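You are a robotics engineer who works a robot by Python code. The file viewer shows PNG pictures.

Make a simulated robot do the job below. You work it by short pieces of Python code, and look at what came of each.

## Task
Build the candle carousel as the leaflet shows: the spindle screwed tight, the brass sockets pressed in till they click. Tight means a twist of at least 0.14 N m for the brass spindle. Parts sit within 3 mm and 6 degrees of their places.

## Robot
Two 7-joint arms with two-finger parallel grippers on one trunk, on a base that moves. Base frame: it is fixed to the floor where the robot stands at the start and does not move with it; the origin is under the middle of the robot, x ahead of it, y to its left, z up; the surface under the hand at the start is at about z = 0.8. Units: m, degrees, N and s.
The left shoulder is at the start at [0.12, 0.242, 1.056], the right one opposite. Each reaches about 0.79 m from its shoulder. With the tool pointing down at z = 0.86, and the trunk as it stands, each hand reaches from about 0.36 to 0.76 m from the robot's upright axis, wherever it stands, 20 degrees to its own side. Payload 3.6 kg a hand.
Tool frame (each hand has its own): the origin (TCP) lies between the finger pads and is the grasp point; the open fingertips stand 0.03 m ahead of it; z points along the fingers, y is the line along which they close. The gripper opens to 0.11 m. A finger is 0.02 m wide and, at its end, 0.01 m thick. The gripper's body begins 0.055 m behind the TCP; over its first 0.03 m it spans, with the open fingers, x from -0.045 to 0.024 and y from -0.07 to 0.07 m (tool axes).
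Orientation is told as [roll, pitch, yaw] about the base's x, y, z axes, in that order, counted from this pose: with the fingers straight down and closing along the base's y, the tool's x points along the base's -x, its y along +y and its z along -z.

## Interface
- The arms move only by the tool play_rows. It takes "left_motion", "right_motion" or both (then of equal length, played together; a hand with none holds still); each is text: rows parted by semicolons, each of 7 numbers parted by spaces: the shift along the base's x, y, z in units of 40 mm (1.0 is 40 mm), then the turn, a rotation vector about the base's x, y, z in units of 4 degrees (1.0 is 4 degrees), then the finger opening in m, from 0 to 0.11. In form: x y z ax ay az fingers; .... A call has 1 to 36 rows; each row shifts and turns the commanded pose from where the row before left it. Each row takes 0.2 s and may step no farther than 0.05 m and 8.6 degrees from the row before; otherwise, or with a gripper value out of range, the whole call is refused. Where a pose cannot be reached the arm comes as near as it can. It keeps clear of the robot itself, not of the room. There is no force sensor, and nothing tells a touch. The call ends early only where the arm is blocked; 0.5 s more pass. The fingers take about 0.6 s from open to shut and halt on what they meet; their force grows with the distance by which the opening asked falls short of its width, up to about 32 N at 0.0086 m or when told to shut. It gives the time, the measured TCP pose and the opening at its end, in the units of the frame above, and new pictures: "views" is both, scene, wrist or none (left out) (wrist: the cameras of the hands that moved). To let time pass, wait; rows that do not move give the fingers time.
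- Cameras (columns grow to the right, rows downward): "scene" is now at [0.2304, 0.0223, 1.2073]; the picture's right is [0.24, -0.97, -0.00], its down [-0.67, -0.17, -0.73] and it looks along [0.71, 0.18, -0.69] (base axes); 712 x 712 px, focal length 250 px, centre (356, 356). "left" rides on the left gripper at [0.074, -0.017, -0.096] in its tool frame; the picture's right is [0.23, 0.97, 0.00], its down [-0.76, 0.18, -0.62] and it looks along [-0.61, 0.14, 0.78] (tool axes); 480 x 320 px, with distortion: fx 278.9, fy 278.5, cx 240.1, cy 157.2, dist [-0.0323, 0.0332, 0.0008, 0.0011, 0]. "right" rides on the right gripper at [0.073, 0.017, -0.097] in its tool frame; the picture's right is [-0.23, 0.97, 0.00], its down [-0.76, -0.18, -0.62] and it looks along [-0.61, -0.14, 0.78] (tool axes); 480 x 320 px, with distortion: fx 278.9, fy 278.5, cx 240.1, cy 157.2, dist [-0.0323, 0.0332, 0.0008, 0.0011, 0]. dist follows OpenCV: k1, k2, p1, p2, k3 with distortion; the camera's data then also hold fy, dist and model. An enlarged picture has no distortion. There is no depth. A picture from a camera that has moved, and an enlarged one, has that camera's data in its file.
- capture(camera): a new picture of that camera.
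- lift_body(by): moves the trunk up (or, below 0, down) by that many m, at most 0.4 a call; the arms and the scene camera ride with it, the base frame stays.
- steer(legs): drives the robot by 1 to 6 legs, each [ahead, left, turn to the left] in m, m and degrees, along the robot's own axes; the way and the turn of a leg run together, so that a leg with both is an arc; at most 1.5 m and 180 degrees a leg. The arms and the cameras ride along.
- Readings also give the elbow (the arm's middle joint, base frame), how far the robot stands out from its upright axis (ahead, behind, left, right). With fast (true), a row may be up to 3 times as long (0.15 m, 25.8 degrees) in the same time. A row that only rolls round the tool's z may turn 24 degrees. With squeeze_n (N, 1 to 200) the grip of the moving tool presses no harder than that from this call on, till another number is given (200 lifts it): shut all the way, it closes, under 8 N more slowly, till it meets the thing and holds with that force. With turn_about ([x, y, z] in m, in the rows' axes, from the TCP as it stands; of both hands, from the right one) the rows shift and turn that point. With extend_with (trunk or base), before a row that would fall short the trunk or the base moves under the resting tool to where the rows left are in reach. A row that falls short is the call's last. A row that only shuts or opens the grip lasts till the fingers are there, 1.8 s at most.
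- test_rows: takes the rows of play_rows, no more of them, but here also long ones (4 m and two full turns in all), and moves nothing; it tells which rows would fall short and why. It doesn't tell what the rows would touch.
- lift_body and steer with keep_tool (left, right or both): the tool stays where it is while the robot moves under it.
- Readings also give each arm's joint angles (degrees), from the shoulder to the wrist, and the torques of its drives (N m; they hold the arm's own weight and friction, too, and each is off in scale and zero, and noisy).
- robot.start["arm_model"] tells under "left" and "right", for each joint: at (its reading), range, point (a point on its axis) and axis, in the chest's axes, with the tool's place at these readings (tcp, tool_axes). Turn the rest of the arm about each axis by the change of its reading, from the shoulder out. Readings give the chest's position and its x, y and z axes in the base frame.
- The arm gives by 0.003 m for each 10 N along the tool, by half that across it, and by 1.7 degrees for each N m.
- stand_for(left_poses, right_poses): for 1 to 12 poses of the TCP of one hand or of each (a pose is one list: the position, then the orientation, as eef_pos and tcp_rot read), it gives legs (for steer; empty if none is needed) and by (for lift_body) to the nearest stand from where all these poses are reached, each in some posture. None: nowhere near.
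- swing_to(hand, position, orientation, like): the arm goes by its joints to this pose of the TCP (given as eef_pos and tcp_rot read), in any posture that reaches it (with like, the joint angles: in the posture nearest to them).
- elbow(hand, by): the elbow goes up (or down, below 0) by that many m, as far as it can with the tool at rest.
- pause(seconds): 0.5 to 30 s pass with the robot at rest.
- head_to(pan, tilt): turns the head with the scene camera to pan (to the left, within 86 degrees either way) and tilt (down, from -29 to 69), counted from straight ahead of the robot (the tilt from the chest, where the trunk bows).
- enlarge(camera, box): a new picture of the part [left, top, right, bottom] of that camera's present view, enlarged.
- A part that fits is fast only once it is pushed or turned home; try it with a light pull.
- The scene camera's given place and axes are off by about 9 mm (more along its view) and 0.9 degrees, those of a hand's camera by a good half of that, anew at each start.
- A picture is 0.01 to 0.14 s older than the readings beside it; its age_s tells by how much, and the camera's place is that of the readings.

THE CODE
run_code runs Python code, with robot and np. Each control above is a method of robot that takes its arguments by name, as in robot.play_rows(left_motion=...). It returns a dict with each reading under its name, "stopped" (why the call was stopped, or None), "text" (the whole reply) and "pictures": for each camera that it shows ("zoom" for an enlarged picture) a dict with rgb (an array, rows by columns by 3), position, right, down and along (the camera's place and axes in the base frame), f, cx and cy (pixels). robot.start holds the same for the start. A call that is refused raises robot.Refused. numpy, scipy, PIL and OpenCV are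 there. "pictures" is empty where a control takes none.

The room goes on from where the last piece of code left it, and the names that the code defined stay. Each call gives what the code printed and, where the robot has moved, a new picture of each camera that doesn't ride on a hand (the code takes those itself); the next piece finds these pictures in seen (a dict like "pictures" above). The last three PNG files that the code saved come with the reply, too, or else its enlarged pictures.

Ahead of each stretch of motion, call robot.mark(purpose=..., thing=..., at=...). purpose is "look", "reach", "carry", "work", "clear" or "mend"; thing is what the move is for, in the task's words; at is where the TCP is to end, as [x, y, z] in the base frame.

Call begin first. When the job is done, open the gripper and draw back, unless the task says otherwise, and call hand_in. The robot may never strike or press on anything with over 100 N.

Request:
begin()

```text
The code runs in /workdir/runs/start0.
t: 0.0
left_eef_pos: [0.356, 0.2065, 1.1143]
left_tcp_rot: [-0.1, 0.1, 0.1]
left_width: 0.1101
left_joint angles: [140.5, 50.5, -75.3, 121.6, -103.5, 142.8, -153.8]
left_joint torques: [9.55, -2.42, 4.18, -3.65, 0.02, -0.12, -0.02]
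left_elbow: [0.2988, 0.4628, 1.1866]
right_eef_pos: [0.4059, -0.0748, 1.1084]
right_tcp_rot: [0.0, 0.0, 0.0]
right_width: 0.1099
right_joint angles: [144.8, 26.2, -87.6, 105.8, -93.0, 121.8, -138.6]
right_joint torques: [10.8, 0.18, 5.97, -3.76, -0.01, 0.09, 0.14]
right_elbow: [0.3481, -0.3523, 1.2407]
trunk travel left (down, up): [-0.175, 0.588]
robot x, y, heading: [-0.004, -0.0007, -0.1]
stands out: [0.464, 0.27, 0.533, 0.41]
chest position: [0.1022, -0.0011, 1.0614]
chest axes: [[0.9595, 0.0, -0.2819], [0.0, 1.0, -0.0001], [0.2819, 0.0001, 0.9595]]
head pan, tilt: [14.0, 43.2]
at 0 s; pictures: scene
```

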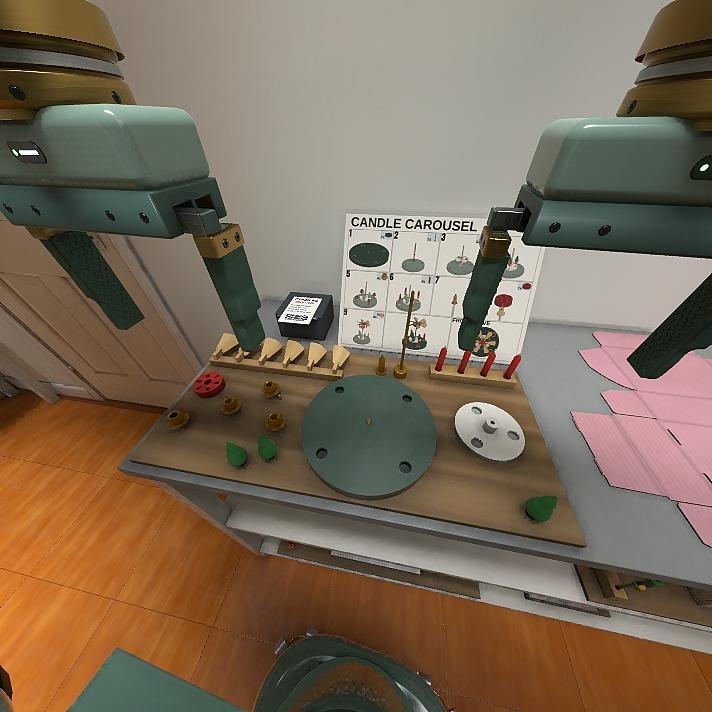

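```python
from PIL import Image
import os
print(robot.start.keys())
print(robot.start['arm_model'])
p=robot.start['pictures']['scene']
print({k:v for k,v in p.items() if k!='rgb'})
def save(pic,name):
    Image.fromarray(pic['rgb']).save(name)
r=robot.enlarge(camera='scene',box=[335,200,555,370]); print(r['text']); save(r['pictures']['zoom'],'a.png')
r=robot.enlarge(camera='scene',box=[150,320,360,490]); save(r['pictures']['zoom'],'b.png')
r=robot.enlarge(camera='scene',box=[350,320,570,540]); save(r['pictures']['zoom'],'c.png')
```

```text
dict_keys(['stopped', 'text', 't', 'left_eef_pos', 'left_tcp_rot', 'left_width', 'left_joint angles', 'left_joint torques', 'left_elbow', 'right_eef_pos', 'right_tcp_rot', 'right_width', 'right_joint angles', 'right_joint torques', 'right_elbow', 'trunk travel left (down, up)', 'robot x, y, heading', 'stands out', 'chest position', 'chest axes', 'head pan, tilt', 'pictures', 'arm_model'])
{'left': {'at': [140.47, 50.46, -75.27, 121.61, -103.49, 142.85, -153.78], 'range': [[-66.0, 170.0], [-23.0, 147.0], [-147.0, 147.0], [2.0, 144.0], [-164.0, 164.0], [-164.0, 164.0], [-172.0, 172.0]], 'point': [[0.0193, 0.1736, 0.0001], [0.0193, 0.2416, 0.0001], [0.0572, 0.3138, 0.0461], [0.1537, 0.4643, 0.1749], [0.1703, 0.3884, 0.2325], [0.1751, 0.2066, 0.3051], [0.1906, 0.2065, 0.2523]], 'axis': [[0.0, -1.0, -0.0001], [-0.7716, -0.0001, 0.6361], [-0.4049, -0.7712, -0.4913], [0.871, -0.1619, -0.4638], [-0.0247, 0.9286, -0.3704], [0.2249, 0.7784, 0.5861], [-0.281, 0.0011, 0.9597]], 'slides': [False, False, False, False, False, False, False], 'tcp': [0.2285, 0.2064, 0.1227], 'tool_axes': [[-0.9597, -0.0027, -0.281], [-0.0023, 1.0, -0.0018], [0.281, -0.0011, -0.9597]]}, 'right': {'at': [144.85, 26.19, -87.55, 105.78, -93.01, 121.76, -138.63], 'range':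 [[-66.0, 170.0], [-23.0, 147.0], [-147.0, 147.0], [2.0, 144.0], [-164.0, 164.0], [-164.0, 164.0], [-172.0, 172.0]], 'point': [[0.0193, -0.1738, 0.0001], [0.0193, -0.2418, 0.0001], [0.0676, -0.2831, 0.0688], [0.1867, -0.3534, 0.2403], [0.2094, -0.2681, 0.2798], [0.2231, -0.0756, 0.3133], [0.2386, -0.0756, 0.2605]], 'axis': [[0.0, -1.0, -0.0001], [0.818, 0.0001, -0.5753], [0.5162, -0.4414, 0.7339], [-0.828, -0.0384, 0.5594], [0.0701, 0.9827, 0.1711], [-0.4083, 0.6497, -0.6412], [0.2818, 0.0, -0.9595]], 'slides': [False, False, False, False, False, False, False], 'tcp': [0.2767, -0.0756, 0.131], 'tool_axes': [[-0.9595, -0.0001, -0.2818], [-0.0001, 1.0, -0.0001], [0.2818, 0.0, -0.9595]]}}
{'position': array([0.2304, 0.0223, 1.2073]), 'right': array([ 2.411e-01, -9.705e-01, -1.000e-04]), 'down': array([-0.6653, -0.1652, -0.7281]), 'along': array([ 0.7066,  0.1756, -0.6855]), 'f': 250.3, 'cx': 356.0, 'cy': 356.0, 'age_s': 0.029}
3.24 times; it has an f, cx and cy of its own
at 0 s; pictures: a.png, b.png, c.png
```

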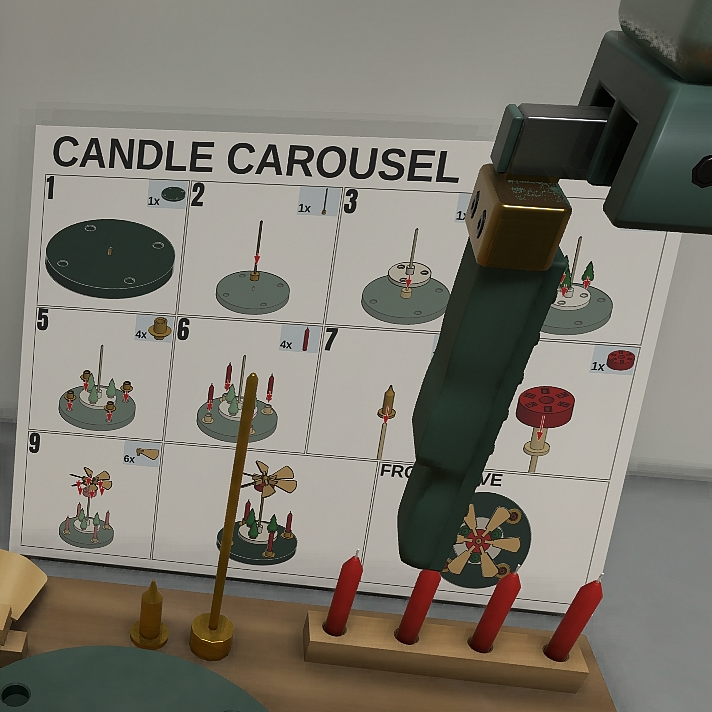

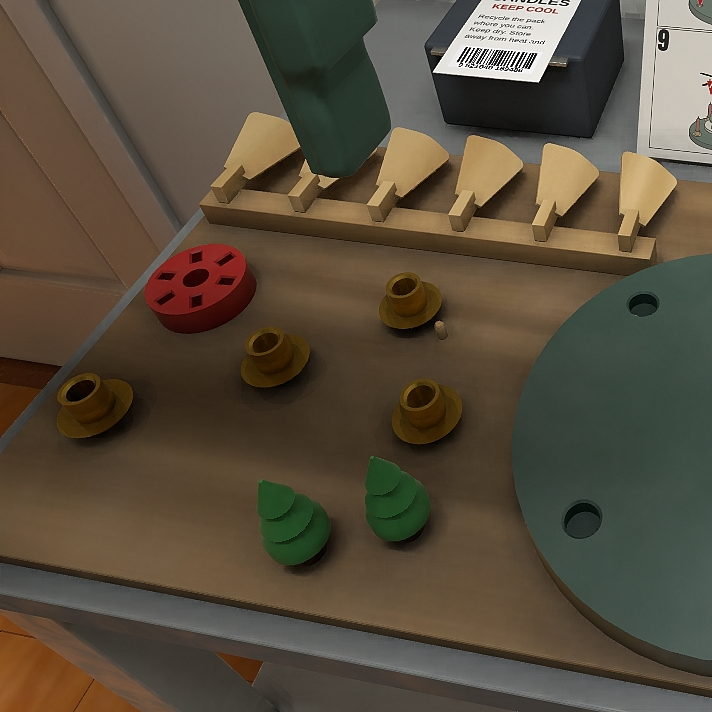

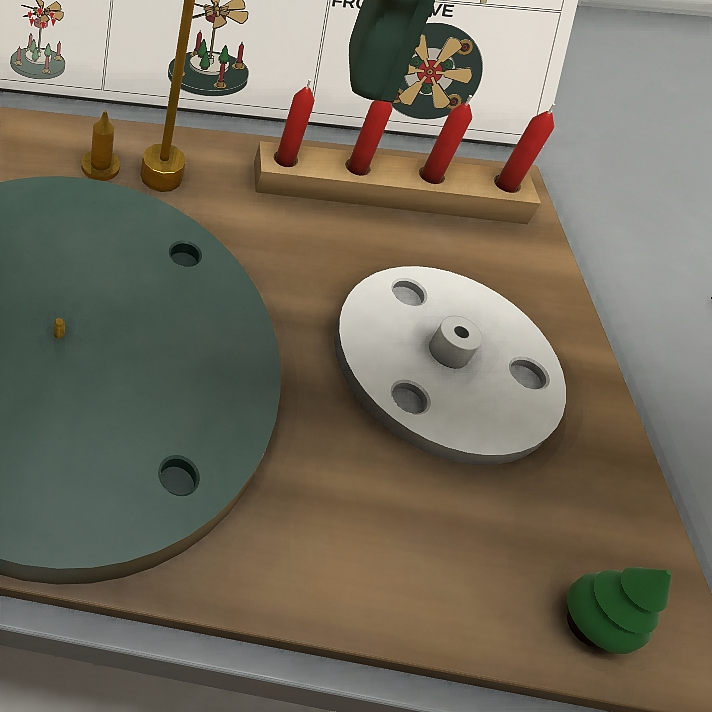

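```python
r=robot.capture(camera='left'); print(r['text']); save(r['pictures']['left'],'a.png'); L0=r['pictures']['left']
r=robot.capture(camera='right'); save(r['pictures']['right'],'b.png'); R0=r['pictures']['right']
print({k:v for k,v in R0.items() if k!='rgb'})
r=robot.enlarge(camera='scene',box=[340,225,450,335]); save(r['pictures']['zoom'],'c.png')
```

```text
taken
{'position': array([ 0.3331, -0.0579,  1.2055]), 'right': array([2.258e-01, 9.742e-01, 2.000e-04]), 'down': array([ 0.7629, -0.1769,  0.6217]), 'along': array([ 0.6057, -0.1402, -0.7832]), 'f': 278.9, 'cx': 240.1, 'cy': 157.2, 'fy': 278.5, 'dist': array([-0.0323,  0.0332,  0.0008,  0.0011,  0.    ]), 'model': 'radial', 'age_s': 0.027}
at 0 s; pictures: a.png, b.png, c.png
```

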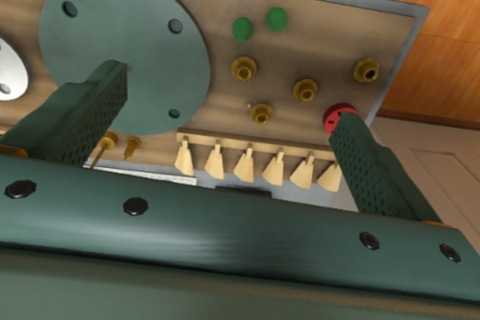

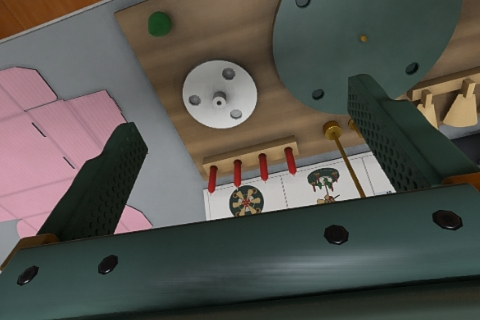

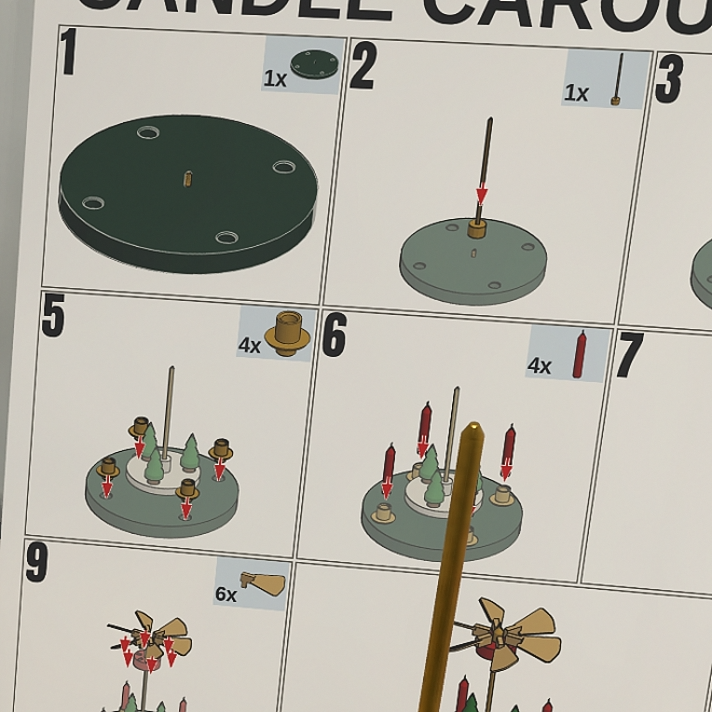

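```python
r=robot.enlarge(camera='scene',box=[340,300,400,360]); save(r['pictures']['zoom'],'a.png')
r=robot.enlarge(camera='scene',box=[388,302,448,362]); save(r['pictures']['zoom'],'b.png')
r=robot.enlarge(camera='scene',box=[440,265,540,365]); save(r['pictures']['zoom'],'c.png')
```

```text
at 0 s; pictures: a.png, b.png, c.png
```

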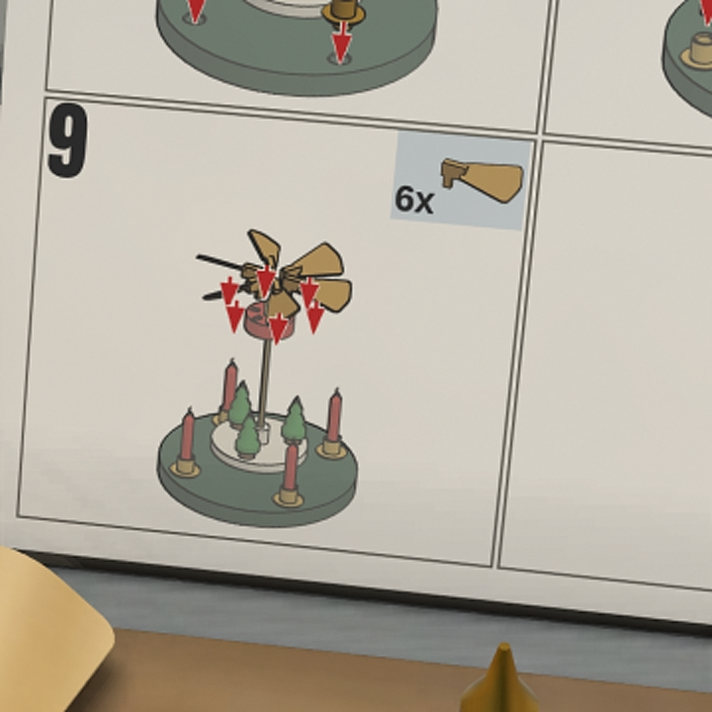

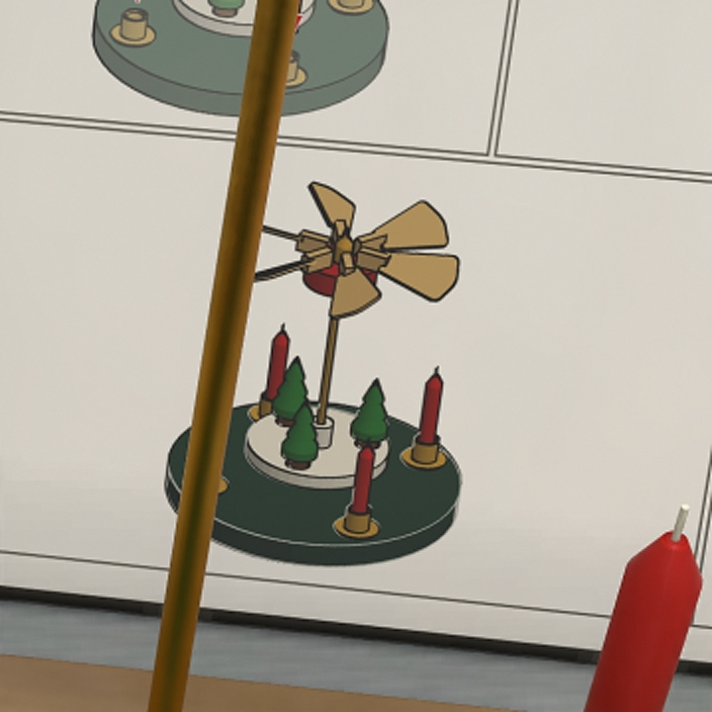

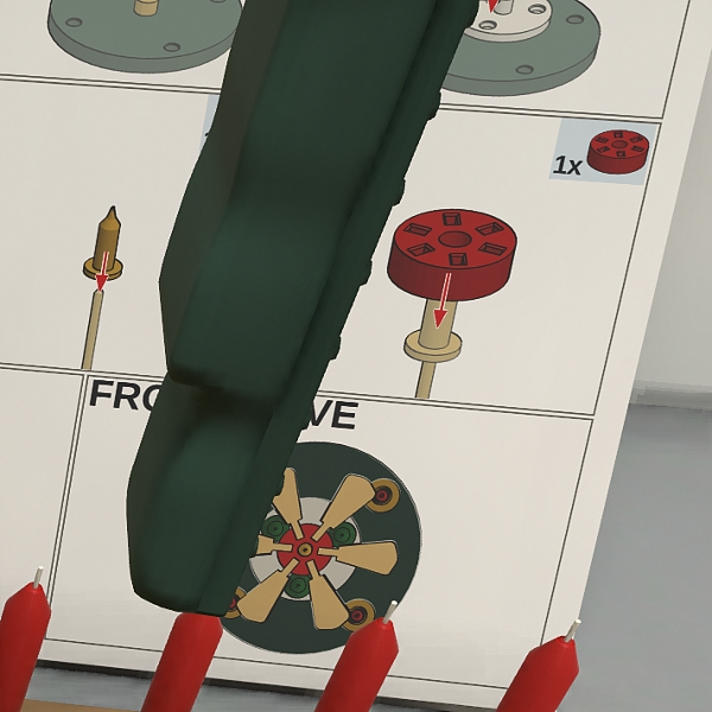

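```python
r=robot.enlarge(camera='scene',box=[255,320,355,400]); save(r['pictures']['zoom'],'a.png')
r=robot.enlarge(camera='scene',box=[160,355,260,440]); save(r['pictures']['zoom'],'b.png')
r=robot.enlarge(camera='scene',box=[345,285,455,435]); save(r['pictures']['zoom'],'c.png')
```

```text
at 0 s; pictures: a.png, b.png, c.png
```

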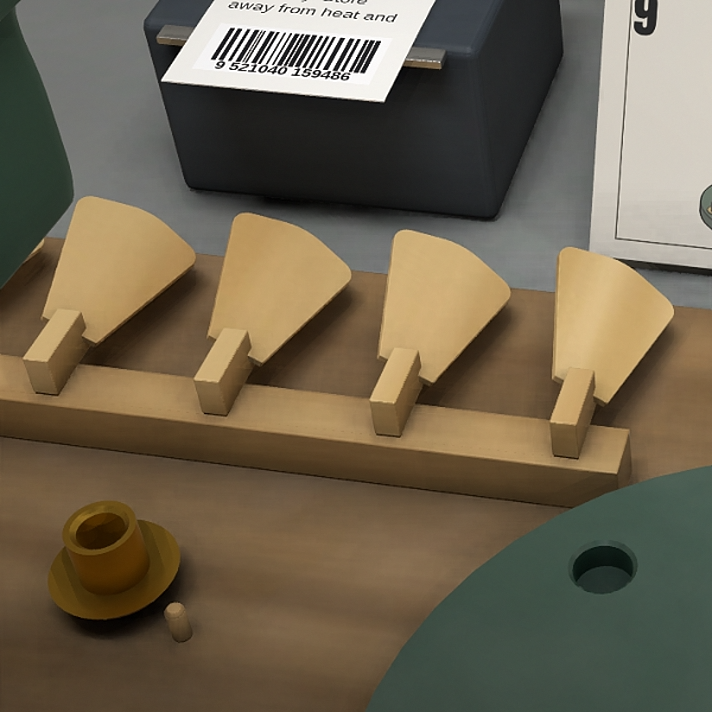

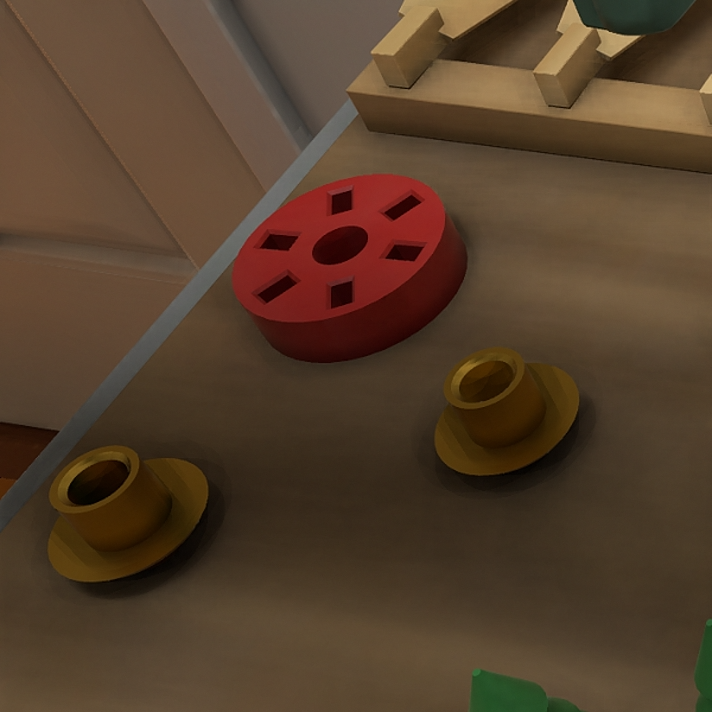

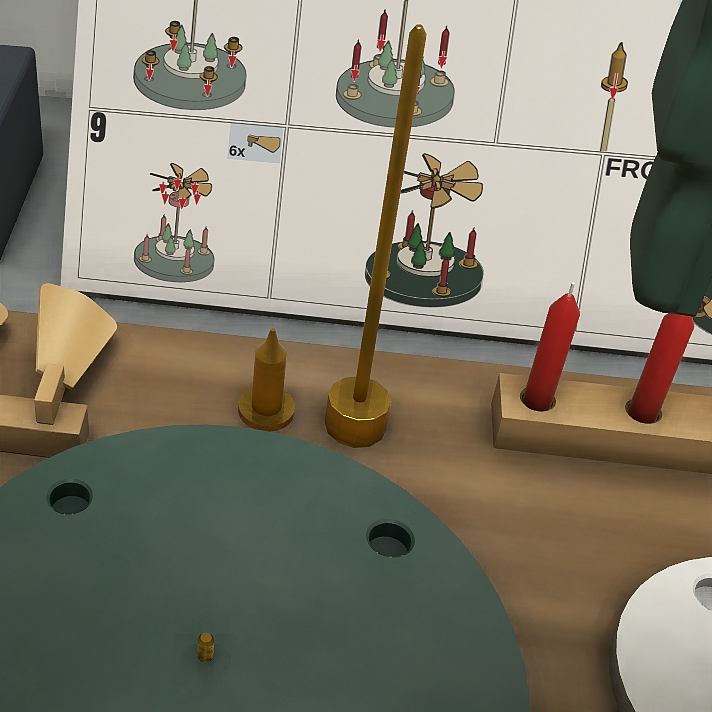

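```python
import cv2, pickle
from scipy.spatial.transform import Rotation as Rot
from scipy.optimize import least_squares
np.set_printoptions(precision=4,suppress=True,linewidth=150)
R0T=np.diag([-1.,1,-1])
def rotm(rpy): return Rot.from_euler('xyz',rpy,degrees=True).as_matrix()@R0T
def rpyof(R): return Rot.from_matrix(R@R0T.T).as_euler('xyz',degrees=True)
ST={k:v for k,v in robot.start.items() if k not in('pictures','arm_model','text')}
def upd(r):
    for k,v in r.items():
        if k not in('pictures','text'): ST[k]=v
def pose(h): return np.array(ST[h+'_eef_pos'],float), rotm(ST[h+'_tcp_rot'])
PICS={}
def zoom(cam,box,name=None,fn=None):
    r=robot.enlarge(camera=cam,box=[int(round(b)) for b in box]); p=r['pictures']['zoom']; p['cam']=cam
    p['st']=dict(ST)
    if name: PICS[name]=p
    if fn: save(p,fn)
    return p
def cap(cam,name=None,fn=None):
    r=robot.capture(camera=cam); p=r['pictures'][cam]; p['cam']=cam; p['st']=dict(ST)
    if name: PICS[name]=p
    if fn: save(p,fn)
    return p
r=robot.enlarge(camera='left',box=[0,0,210,210]); print(r.keys()); print({k:v for k,v in r['pictures']['zoom'].items() if k!='rgb'}, r['pictures']['zoom']['rgb'].shape)
a=zoom('left',[20,0,260,200],'L0a','a.png')
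b=zoom('left',[170,0,410,200],'L0b','b.png')
c=zoom('right',[130,0,430,220],'R0a','c.png')
print(a['rgb'].shape,b['rgb'].shape,c['rgb'].shape)
```

```text
dict_keys(['stopped', 'text', '1.51 times; it has an f, cx and cy of its own', 'pictures'])
{'position': array([0.2817, 0.1891, 1.2116]), 'right': array([-0.2286,  0.9735, -0.0005]), 'down': array([0.7612, 0.1791, 0.6233]), 'along': array([ 0.6069,  0.1421, -0.782 ]), 'f': 420.5, 'cx': 373.3, 'cy': 239.7, 'age_s': 0.032} (320, 480, 3)
(320, 480, 3) (320, 480, 3) (320, 480, 3)
at 0 s; pictures: a.png, b.png, c.png
```

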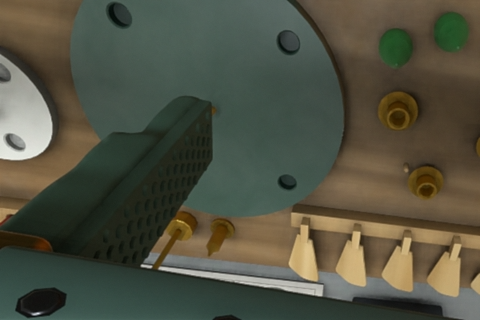

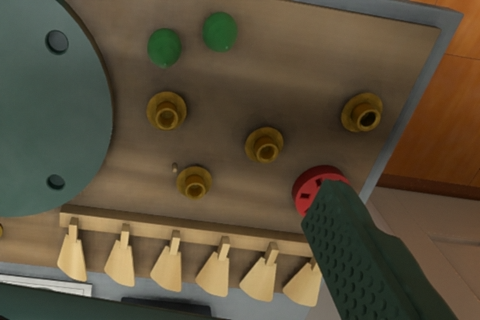

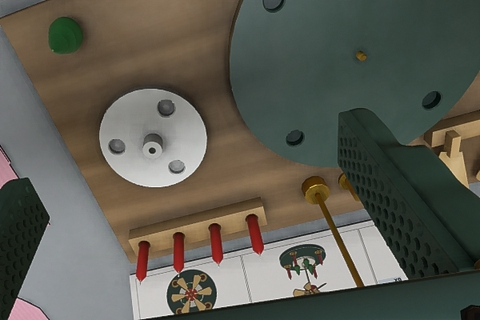

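```python
def Rc(p): return np.array([p['right'],p['down'],p['along']]).T
def ray(p,u,v):
    if 'dist' in p:
        K=np.array([[p['f'],0,p['cx']],[0,p['fy'],p['cy']],[0,0,1.]])
        x,y=cv2.undistortPoints(np.array([[[u,v]]],float),K,np.array(p['dist'],float))[0,0]
    else: x,y=(u-p['cx'])/p['f'],(v-p['cy'])/p['f']
    d=Rc(p)@np.array([x,y,1.]); return np.array(p['position']),d/np.linalg.norm(d)
def proj(p,P):
    c=Rc(p).T@(np.array(P,float)-p['position'])
    if 'dist' in p:
        K=np.array([[p['f'],0,p['cx']],[0,p['fy'],p['cy']],[0,0,1.]])
        return cv2.projectPoints(c.reshape(1,3),np.zeros(3),np.zeros(3),K,np.array(p['dist'],float))[0][0,0]
    return np.array([p['cx']+p['f']*c[0]/c[2],p['cy']+p['f']*c[1]/c[2]])
def onz(p,u,v,z):
    o,d=ray(p,u,v); return o+d*(z-o[2])/d[2]
def tri(obs):
    A=np.zeros((3,3));b=np.zeros(3);rs=[ray(*o) for o in obs]
    for o,d in rs:
        M=np.eye(3)-np.outer(d,d);A+=M;b+=M@o
    X=np.linalg.solve(A,b)
    return X,[round(float(np.linalg.norm(np.cross(X-o,d)))*1000,2) for o,d in rs]
def mosaic(cam,box,s=4,name=None,fn=None):
    W,H=(712,712) if cam=='scene' else (480,320)
    tw,th=int(W/s),int(H/s)
    l,t,r,b=[int(x) for x in box]
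    l=max(l,0);t=max(t,0);r=min(r,W);b=min(b,H)
    nx=max(1,int(np.ceil((r-l-tw)/(tw*0.8)))+1); ny=max(1,int(np.ceil((b-t-th)/(th*0.8)))+1)
    tiles=[]
    for y in np.linspace(t,max(t,b-th),ny):
        for x in np.linspace(l,max(l,r-tw),nx):
            x=min(x,W-tw);y=min(y,H-th)
            tiles.append(zoom(cam,[int(x),int(y),int(x)+tw,int(y)+th]))
    F=np.mean([q['f'] for q in tiles])
    xs=[((0-q['cx'])/q['f']*F,(W-1-q['cx'])/q['f']*F) for q in tiles]; ys=[((0-q['cy'])/q['f']*F,(H-1-q['cy'])/q['f']*F) for q in tiles]
    cx=-np.floor(np.min(xs));cy=-np.floor(np.min(ys))
    OW=int(np.max(xs)+cx)+1;OH=int(np.max(ys)+cy)+1
    acc=np.zeros((OH,OW,3),np.float32);wt=np.zeros((OH,OW),np.float32)
    wx=np.minimum(np.arange(W)+1,np.arange(W)[::-1]+1);wy=np.minimum(np.arange(H)+1,np.arange(H)[::-1]+1)
    w=np.outer(wy,wx).astype(np.float32)
    for q in tiles:
        k=F/q['f'];M=np.array([[k,0,cx-k*q['cx']],[0,k,cy-k*q['cy']]])
        ww=cv2.warpAffine(w,M,(OW,OH));acc+=cv2.warpAffine(q['rgb'].astype(np.float32),M,(OW,OH),borderMode=cv2.BORDER_REPLICATE)*ww[...,None];wt+=ww
    p=dict(tiles[0]);p.update(rgb=np.clip(acc/np.maximum(wt,1e-6)[...,None],0,255).astype(np.uint8),f=F,cx=cx,cy=cy)
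    if name: PICS[name]=p
    if fn: save(p,fn)
    return p
import time
t0=time.time()
a=mosaic('left',[20,0,410,200],3,'L0','a.png');print(a['rgb'].shape,time.time()-t0)
b=mosaic('right',[130,0,480,220],3,'R0','b.png');print(b['rgb'].shape,time.time()-t0)
c=mosaic('scene',[150,280,580,540],3,'S0','c.png');print(c['rgb'].shape,time.time()-t0)
```

```text
(603, 1169, 3) 6.439181089401245
(664, 1050, 3) 12.624972820281982
(781, 1291, 3) 20.588299989700317
at 0 s; pictures: a.png, b.png, c.png
```

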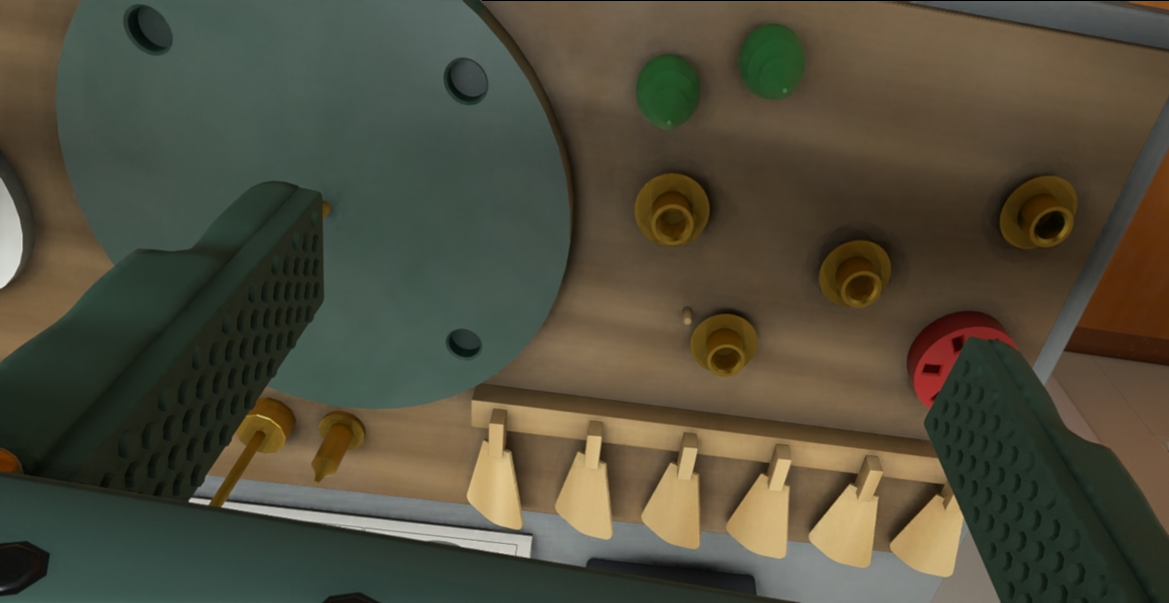

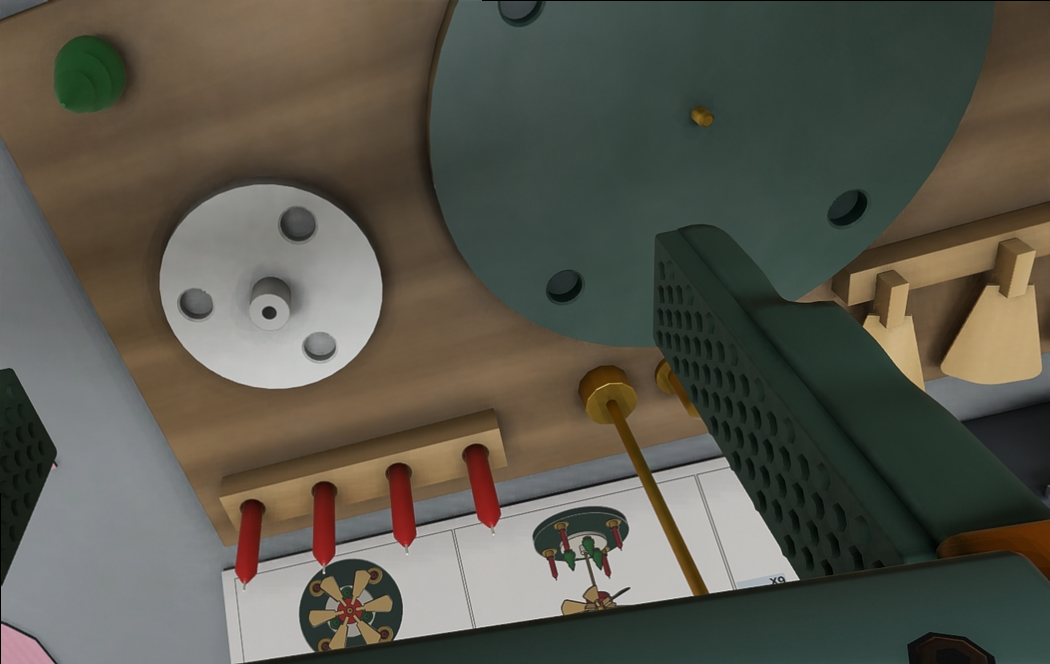

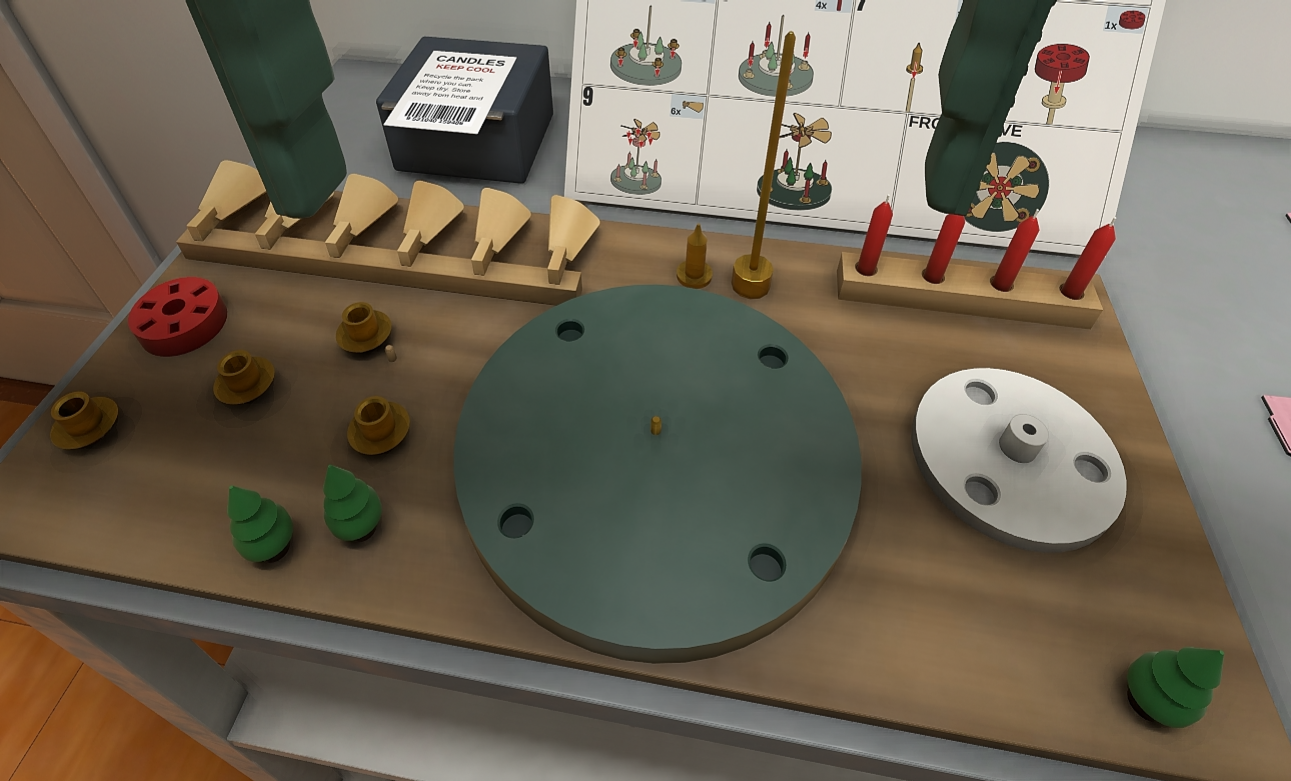

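```python
OBS={
'hFL':[('S0',570,330),('L0',464,343),('R0',847,208)],
'hFR':[('S0',773,357),('R0',564,286)],
'hNL':[('S0',516,521),('L0',466,81)],
'hNR':[('S0',767,562),('L0',148,29)],
'stud':[('S0',656,418),('R0',706,119)],
'tA':[('S0',981,392),('R0',319,346)],'tB':[('S0',981,490),('R0',297,224)],'tC':[('S0',1091,467),('R0',195,303)],'tH':[('S0',1029,429),('R0',269,312)],
'sk1':[('S0',359,313),('L0',726,358)],'sk2':[('S0',372,410),('L0',674,222)],'sk3':[('S0',235,363),('L0',860,288)],'sk4':[('S0',70,405),('L0',1051,226)],
'tr1':[('S0',331,467),('L0',669,123)],'tr2':[('S0',232,488),('L0',785,90)],'tr3':[('S0',1221,652),('R0',61,104)],
'captip':[('S0',697,225),('L0',317,480)],
'boss':[('S0',756,267),('L0',257,435),('R0',612,403)],
'c1':[('S0',887,197),('R0',493,534)],'c3':[('S0',1037,212),('R0',324,573)],'c4':[('S0',1115,219),('R0',244,589)],
'peg':[('S0',389,347),('L0',687,320)],
}
for k,o in OBS.items():
    X,e=tri([(PICS[n],u,v) for n,u,v in o]); print(k,X,e)
```

```text
hFL [0.5214 0.135  0.8284] [7.67, 4.58, 6.21]
hFR [0.5168 0.0034 0.8535] [5.65, 5.65]
hNL [0.3973 0.1237 0.8094] [3.67, 3.67]
hNR [ 0.4064 -0.0111  0.8134] [3.45, 3.45]
stud [0.4535 0.06   0.8629] [5.01, 5.01]
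tA [ 0.5255 -0.114   0.847 ] [5.95, 5.95]
tB [ 0.4662 -0.11    0.8409] [5.95, 5.95]
tC [ 0.4921 -0.1669  0.8431] [5.81, 5.81]
tH [ 0.4952 -0.1301  0.8617] [6.07, 6.07]
sk1 [0.5088 0.2771 0.8112] [4.49, 4.49]
sk2 [0.4378 0.2296 0.8164] [4.63, 4.63]
sk3 [0.4507 0.333  0.8133] [4.2, 4.2]
sk4 [0.3977 0.4114 0.8148] [4.84, 4.84]
tr1 [0.3819 0.2137 0.8546] [3.87, 3.87]
tr2 [0.3592 0.2559 0.8551] [4.27, 4.27]
tr3 [ 0.3869 -0.1756  0.888 ] [5.54, 5.54]
captip [0.6227 0.0636 0.8403] [2.45, 2.45]
boss [0.6037 0.0261 0.8325] [8.81, 3.83, 6.69]
c1 [ 0.6006 -0.0474  0.9179] [5.61, 5.61]
c3 [ 0.6047 -0.1296  0.9206] [6.27, 6.27]
c4 [ 0.6036 -0.1689  0.9242] [6.06, 6.06]
peg [0.4984 0.2527 0.7953] [3.85, 3.85]
at 0 s; pictures: none, as the robot has not moved
```

```python
def draw(p,pts,fn,col=(255,0,255),lab=True):
    im=p['rgb'].copy()
    for k,P in (pts.items() if isinstance(pts,dict) else enumerate(pts)):
        u,v=proj(p,P) if len(P)==3 else P
        if abs(u)<1e4 and abs(v)<1e4:
            cv2.drawMarker(im,(int(round(u)),int(round(v))),col,cv2.MARKER_CROSS,9,1)
            if lab: cv2.putText(im,str(k),(int(u)+5,int(v)-5),0,0.4,col,1)
    Image.fromarray(im).save(fn); return im
def tips(h):
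    P,R=pose(h);w=ST[h+'_width']/2
    return {f'{sx:+d}{sy:+d}':P+R@np.array([sx*0.01,sy*w,0.03]) for sx in(1,-1) for sy in (1,-1)}
a=mosaic('left',[60,40,160,140],6,'Lf1');b=mosaic('left',[300,90,400,190],6,'Lf2')
ia=draw(a,tips('left'),'a.png');ib=draw(b,tips('left'),'a.png')
def hcat(ims,fn):
    H=max(i.shape[0] for i in ims)
    out=np.hstack([np.pad(i,((0,H-i.shape[0]),(0,0),(0,0))) for i in ims]);Image.fromarray(out).save(fn);print([i.shape for i in ims])
hcat([ia,ib],'a.png')
a=mosaic('right',[80,100,180,200],6,'Rf1');b=mosaic('right',[320,55,420,155],6,'Rf2')
ia=draw(a,tips('right'),'b.png');ib=draw(b,tips('right'),'b.png');hcat([ia,ib],'b.png')
```

```text
[(600, 599, 3), (602, 600, 3)]
[(601, 600, 3), (601, 599, 3)]
at 0 s; pictures: a.png, b.png
```

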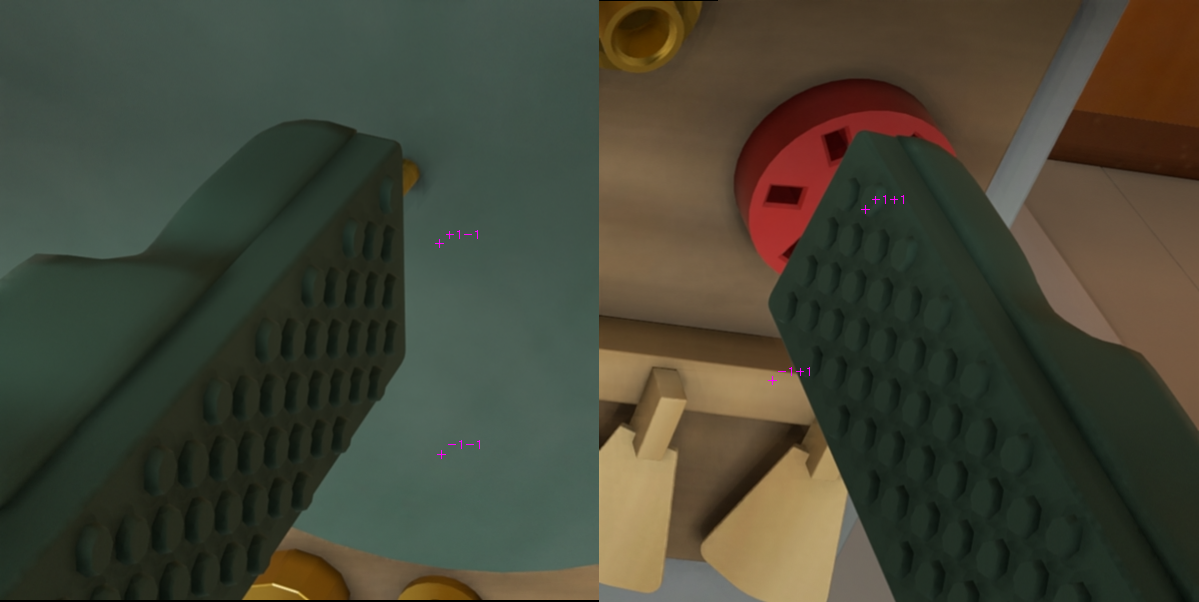

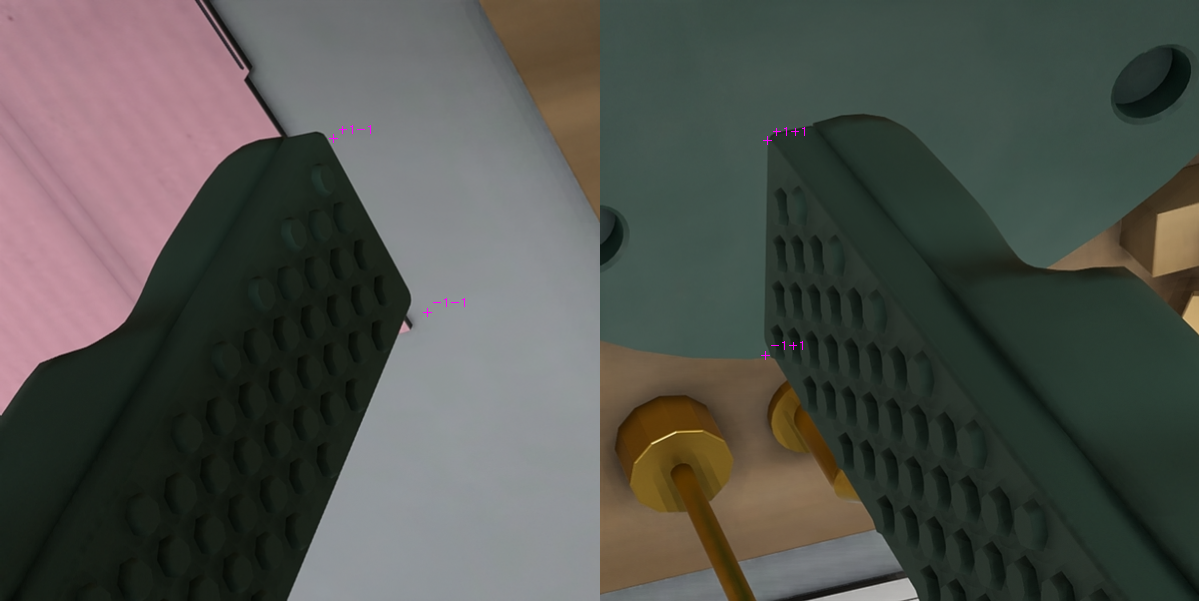

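```python
T={**{'L'+k:v for k,v in tips('left').items()},**{'R'+k:v for k,v in tips('right').items()}}
a=zoom('scene',[50,220,280,370],'Sf1'); draw(a,T,'a.png')
b=zoom('scene',[440,250,712,400],'Sf2'); draw(b,T,'b.png')
```

```text
at 0 s; pictures: a.png, b.png
```

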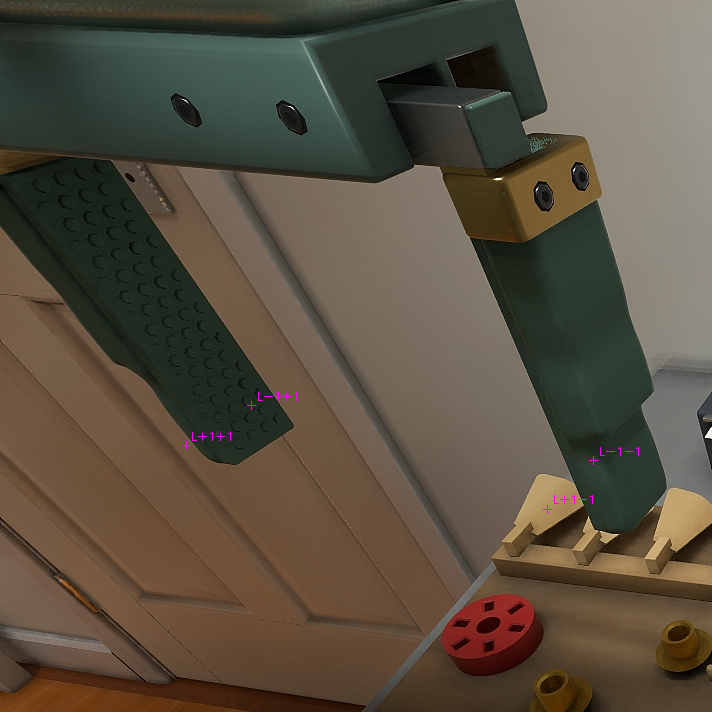

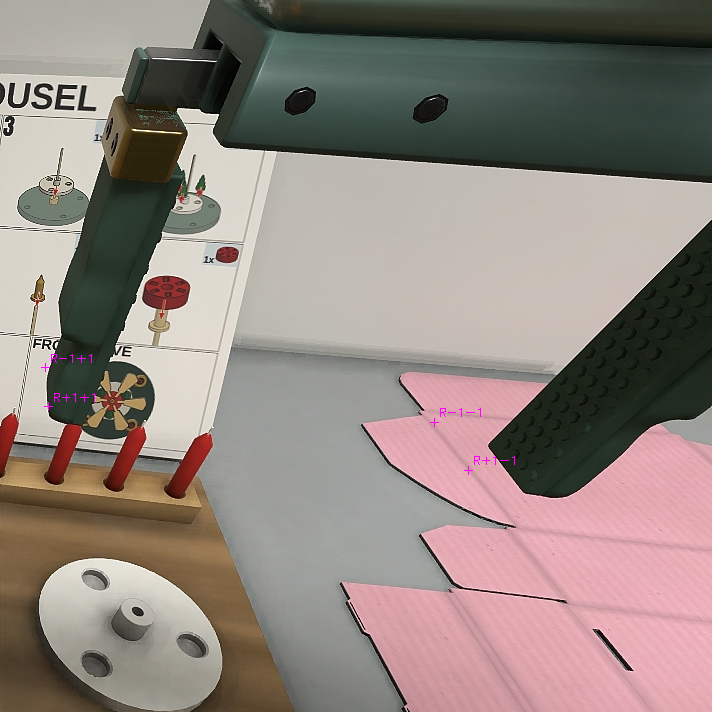

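```python
CAL={c:np.zeros(6) for c in('scene','left','right')}
def cor(p,cal=None):
    c=(cal or CAL)[p['cam']];R=Rc(p);q=dict(p)
    q['position']=np.array(p['position'])+R@c[:3];R2=R@Rot.from_rotvec(c[3:]).as_matrix()
    q['right'],q['down'],q['along']=R2.T
    return q
def hpose(p,h): return np.array(p['st'][h+'_eef_pos']),rotm(p['st'][h+'_tcp_rot']),p['st'][h+'_width']
# finger corner observations: pic, hand, sx, sy, u, v
FOB=[('Lf1','left',1,-1,402,143),('Lf1','left',-1,-1,405,360),('Lf2','left',1,1,258,131),('Lf2','left',-1,1,169,301),
('Rf1','right',1,-1,322,131),('Rf1','right',-1,-1,412,300),('Rf2','right',1,1,169,135),('Rf2','right',-1,1,165,345),
('Sf1','left',1,1,237,464),('Sf1','left',-1,1,293,427),('Sf1','left',1,-1,594,529),('Sf2','right',-1,-1,489,446),('Sf2','right',1,-1,524,493),('Sf2','right',1,1,81,424)]
SAMEZ=[['hFL','hFR','hNL','hNR'],['tA','tB','tC'],['sk1','sk2','sk3','sk4'],['tr1','tr2','tr3'],['c1','c3','c4']]
PT={}
def BA(OBS,FOB,SAMEZ,extra=None,verbose=True,sig=1.0,apply=True):
    names=list(OBS);cams=['scene','left','right']
    x0=np.concatenate([CAL[c] for c in cams]+[np.zeros(3)]+[PT[k] if k in PT else tri([(cor(PICS[o[0]]),o[1],o[2]) for o in OBS[k]])[0] for k in names])
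    def res(x,det=False):
        cal={c:x[6*i:6*i+6] for i,c in enumerate(cams)};fg=x[18:21];P={k:x[21+3*i:24+3*i] for i,k in enumerate(names)}
        cp={};r=[];D={}
        def g(n):
            if n not in cp: cp[n]=cor(PICS[n],cal)
            return cp[n]
        for k in names:
            for o in OBS[k]:
                n,u,v=o[:3];q=g(n);e=proj(q,P[k])-(u,v);d=np.linalg.norm(P[k]-q['position'])
                s=np.hypot(sig*(o[3] if len(o)>3 else 1),q['f']*0.0002/d);r+=list(e/s);D[(k,n)]=np.round(e/q['f']*d*1000,2)
        for n,h,sx,sy,u,v in FOB:
            q=g(n);T,R,w=hpose(PICS[n],h);X=T+R@np.array([sx*(0.01+fg[0]),sy*(w/2+fg[1]),0.03+fg[2]])
            d=np.linalg.norm(X-q['position']);e=(proj(q,X)-(u,v))/q['f']*d
            r+=list(e/(0.0002 if q['cam']==h else 0.0005));D[(h,sx,sy,n)]=np.round(e*1000,2)
        for grp in SAMEZ:
            z=[P[k][2] for k in grp if k in P];r+=[(a-np.mean(z))/0.0002 for a in z]
        for c in cams:
            s=1 if c=='scene' else .55;r+=list(cal[c][:3]/(0.007*s))+list(cal[c][3:]/np.radians(0.7*s))
        r+=list(fg/np.array([0.0005,0.0007,0.0007]))
        if extra: r+=list(extra(P))
        return (np.array(r),D,cal,P,fg) if det else np.array(r)
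    s=least_squares(res,x0,x_scale=0.001,loss='soft_l1',f_scale=2.)
    r,D,cal,P,fg=res(s.x,True)
    cov=np.linalg.pinv(s.jac.T@s.jac);sd=np.sqrt(np.diag(cov))
    if apply: CAL.update(cal);PT.update(P)
    if verbose:
        print('cost',s.cost,'n',len(r),'fg',fg*1000)
        for i,c in enumerate(cams): print(c,cal[c][:3]*1000,np.degrees(cal[c][3:]),'sd',np.round(sd[6*i:6*i+3]*1000,2),np.round(np.degrees(sd[6*i+3:6*i+6]),2))
        for i,k in enumerate(names): print(k,P[k],np.round(sd[21+3*i:24+3*i]*1000,1),[(o[0],D[(k,o[0])].tolist()) for o in OBS[k] if np.abs(D[(k,o[0])]).max()>0.4])
        print([(k,v.tolist()) for k,v in D.items() if len(k)==4 and np.abs(v).max()>0.3])
    return P
P=BA(OBS,FOB,SAMEZ)
h=[P[k] for k in('hFL','hFR','hNR','hNL')];c=np.mean(h,0);print(c,[np.linalg.norm(a-c) for a in h],[np.degrees(np.arctan2(*(a-c)[1::-1])) for a in h])
```

```text
cost 23.16141886934865 n 158 fg [-0.3846  0.7251  0.1091]
scene [-6.8047 -4.9345  0.7069] [ 0.21   -1.0267 -0.141 ] sd [0.7  1.   0.54] [0.24 0.11 0.05]
left [0.1962 7.2064 1.7121] [-0.0511  0.543  -0.0818] sd [0.74 0.72 0.79] [0.22 0.24 0.1 ]
right [-0.6476  0.4316 -0.2324] [-0.1353  0.4489 -0.1696] sd [0.53 0.76 0.78] [0.24 0.17 0.09]
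hFL [0.5249 0.1438 0.8299] [2.3 1.  3.4] []
hFR [0.5357 0.0143 0.8299] [2.4 0.6 3.4] []
hNL [0.3953 0.1329 0.8299] [1.4 0.8 3.4] []
hNR [0.4063 0.0031 0.8299] [1.5 0.6 3.4] [('S0', [0.06, 0.51])]
stud [0.4658 0.0736 0.8425] [2.  0.8 3.7] [('S0', [0.27, 0.48])]
tA [ 0.5467 -0.1117  0.8215] [2.7 1.4 3.8] []
tB [ 0.4797 -0.1066  0.8215] [2.1 1.3 3.8] []
tC [ 0.5089 -0.1671  0.8215] [2.4 1.8 3.8] [('S0', [0.21, 0.6])]
tH [ 0.5122 -0.1284  0.8407] [2.6 1.5 4.1] []
sk1 [0.496  0.2779 0.8402] [2.1 2.  3.4] [('S0', [-0.55, 0.39])]
sk2 [0.4317 0.2338 0.8402] [1.6 1.5 3.3] [('S0', [-0.44, 0.57]), ('L0', [-0.28, 0.41])]
sk3 [0.442  0.3311 0.8402] [1.7 2.4 3.4] []
sk4 [0.3917 0.4062 0.8402] [1.3 3.1 3.4] []
tr1 [0.3793 0.2182 0.8754] [1. 1. 2.] [('S0', [0.02, -0.51])]
tr2 [0.3573 0.2585 0.8754] [0.9 1.2 2. ] []
tr3 [ 0.3951 -0.1749  0.8755] [1.  1.2 2. ] [('S0', [-0.08, 0.64])]
captip [0.6078 0.0779 0.8632] [3.4 0.8 4. ] []
boss [0.6096 0.0354 0.8321] [3.3 0.6 4.2] [('S0', [-0.75, -0.7])]
c1 [ 0.6327 -0.04    0.8928] [4.1 0.8 4. ] [('S0', [0.18, -0.62])]
c3 [ 0.6407 -0.1308  0.8928] [4.3 1.8 4. ] [('S0', [-0.23, -0.78])]
c4 [ 0.6438 -0.1759  0.8928] [4.4 2.3 4. ] [('S0', [-0.62, 0.35])]
peg [0.4875 0.2557 0.8231] [2.3 1.9 4.1] []
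[(('left', 1, 1, 'Sf1'), [-0.82, 0.34]), (('left', -1, 1, 'Sf1'), [0.62, -0.41]), (('left', 1, -1, 'Sf1'), [0.12, 0.47]), (('right', -1, -1, 'Sf2'), [-0.53, -0.61]), (('right', 1, 1, 'Sf2'), [0.56, 0.23])]
[0.4656 0.0735 0.8299] [np.float64(0.09194414644114624), np.float64(0.0917998973849505), np.float64(0.09201644580819723), np.float64(0.09194521776056765)] [np.float64(49.83084914643579), np.float64(-40.15993188876392), np.float64(-130.07867465409922), np.float64(139.79507244244007)]
at 0 s; pictures: none, as the robot has not moved
```

```python
a=zoom('scene',[362,335,422,395],'Sboss','a.png')
b=zoom('scene',[335,395,405,455],'Sstud','b.png')
c=zoom('scene',[445,390,535,470],'Stt','c.png')
```

```text
at 0 s; pictures: a.png, b.png, c.png
```

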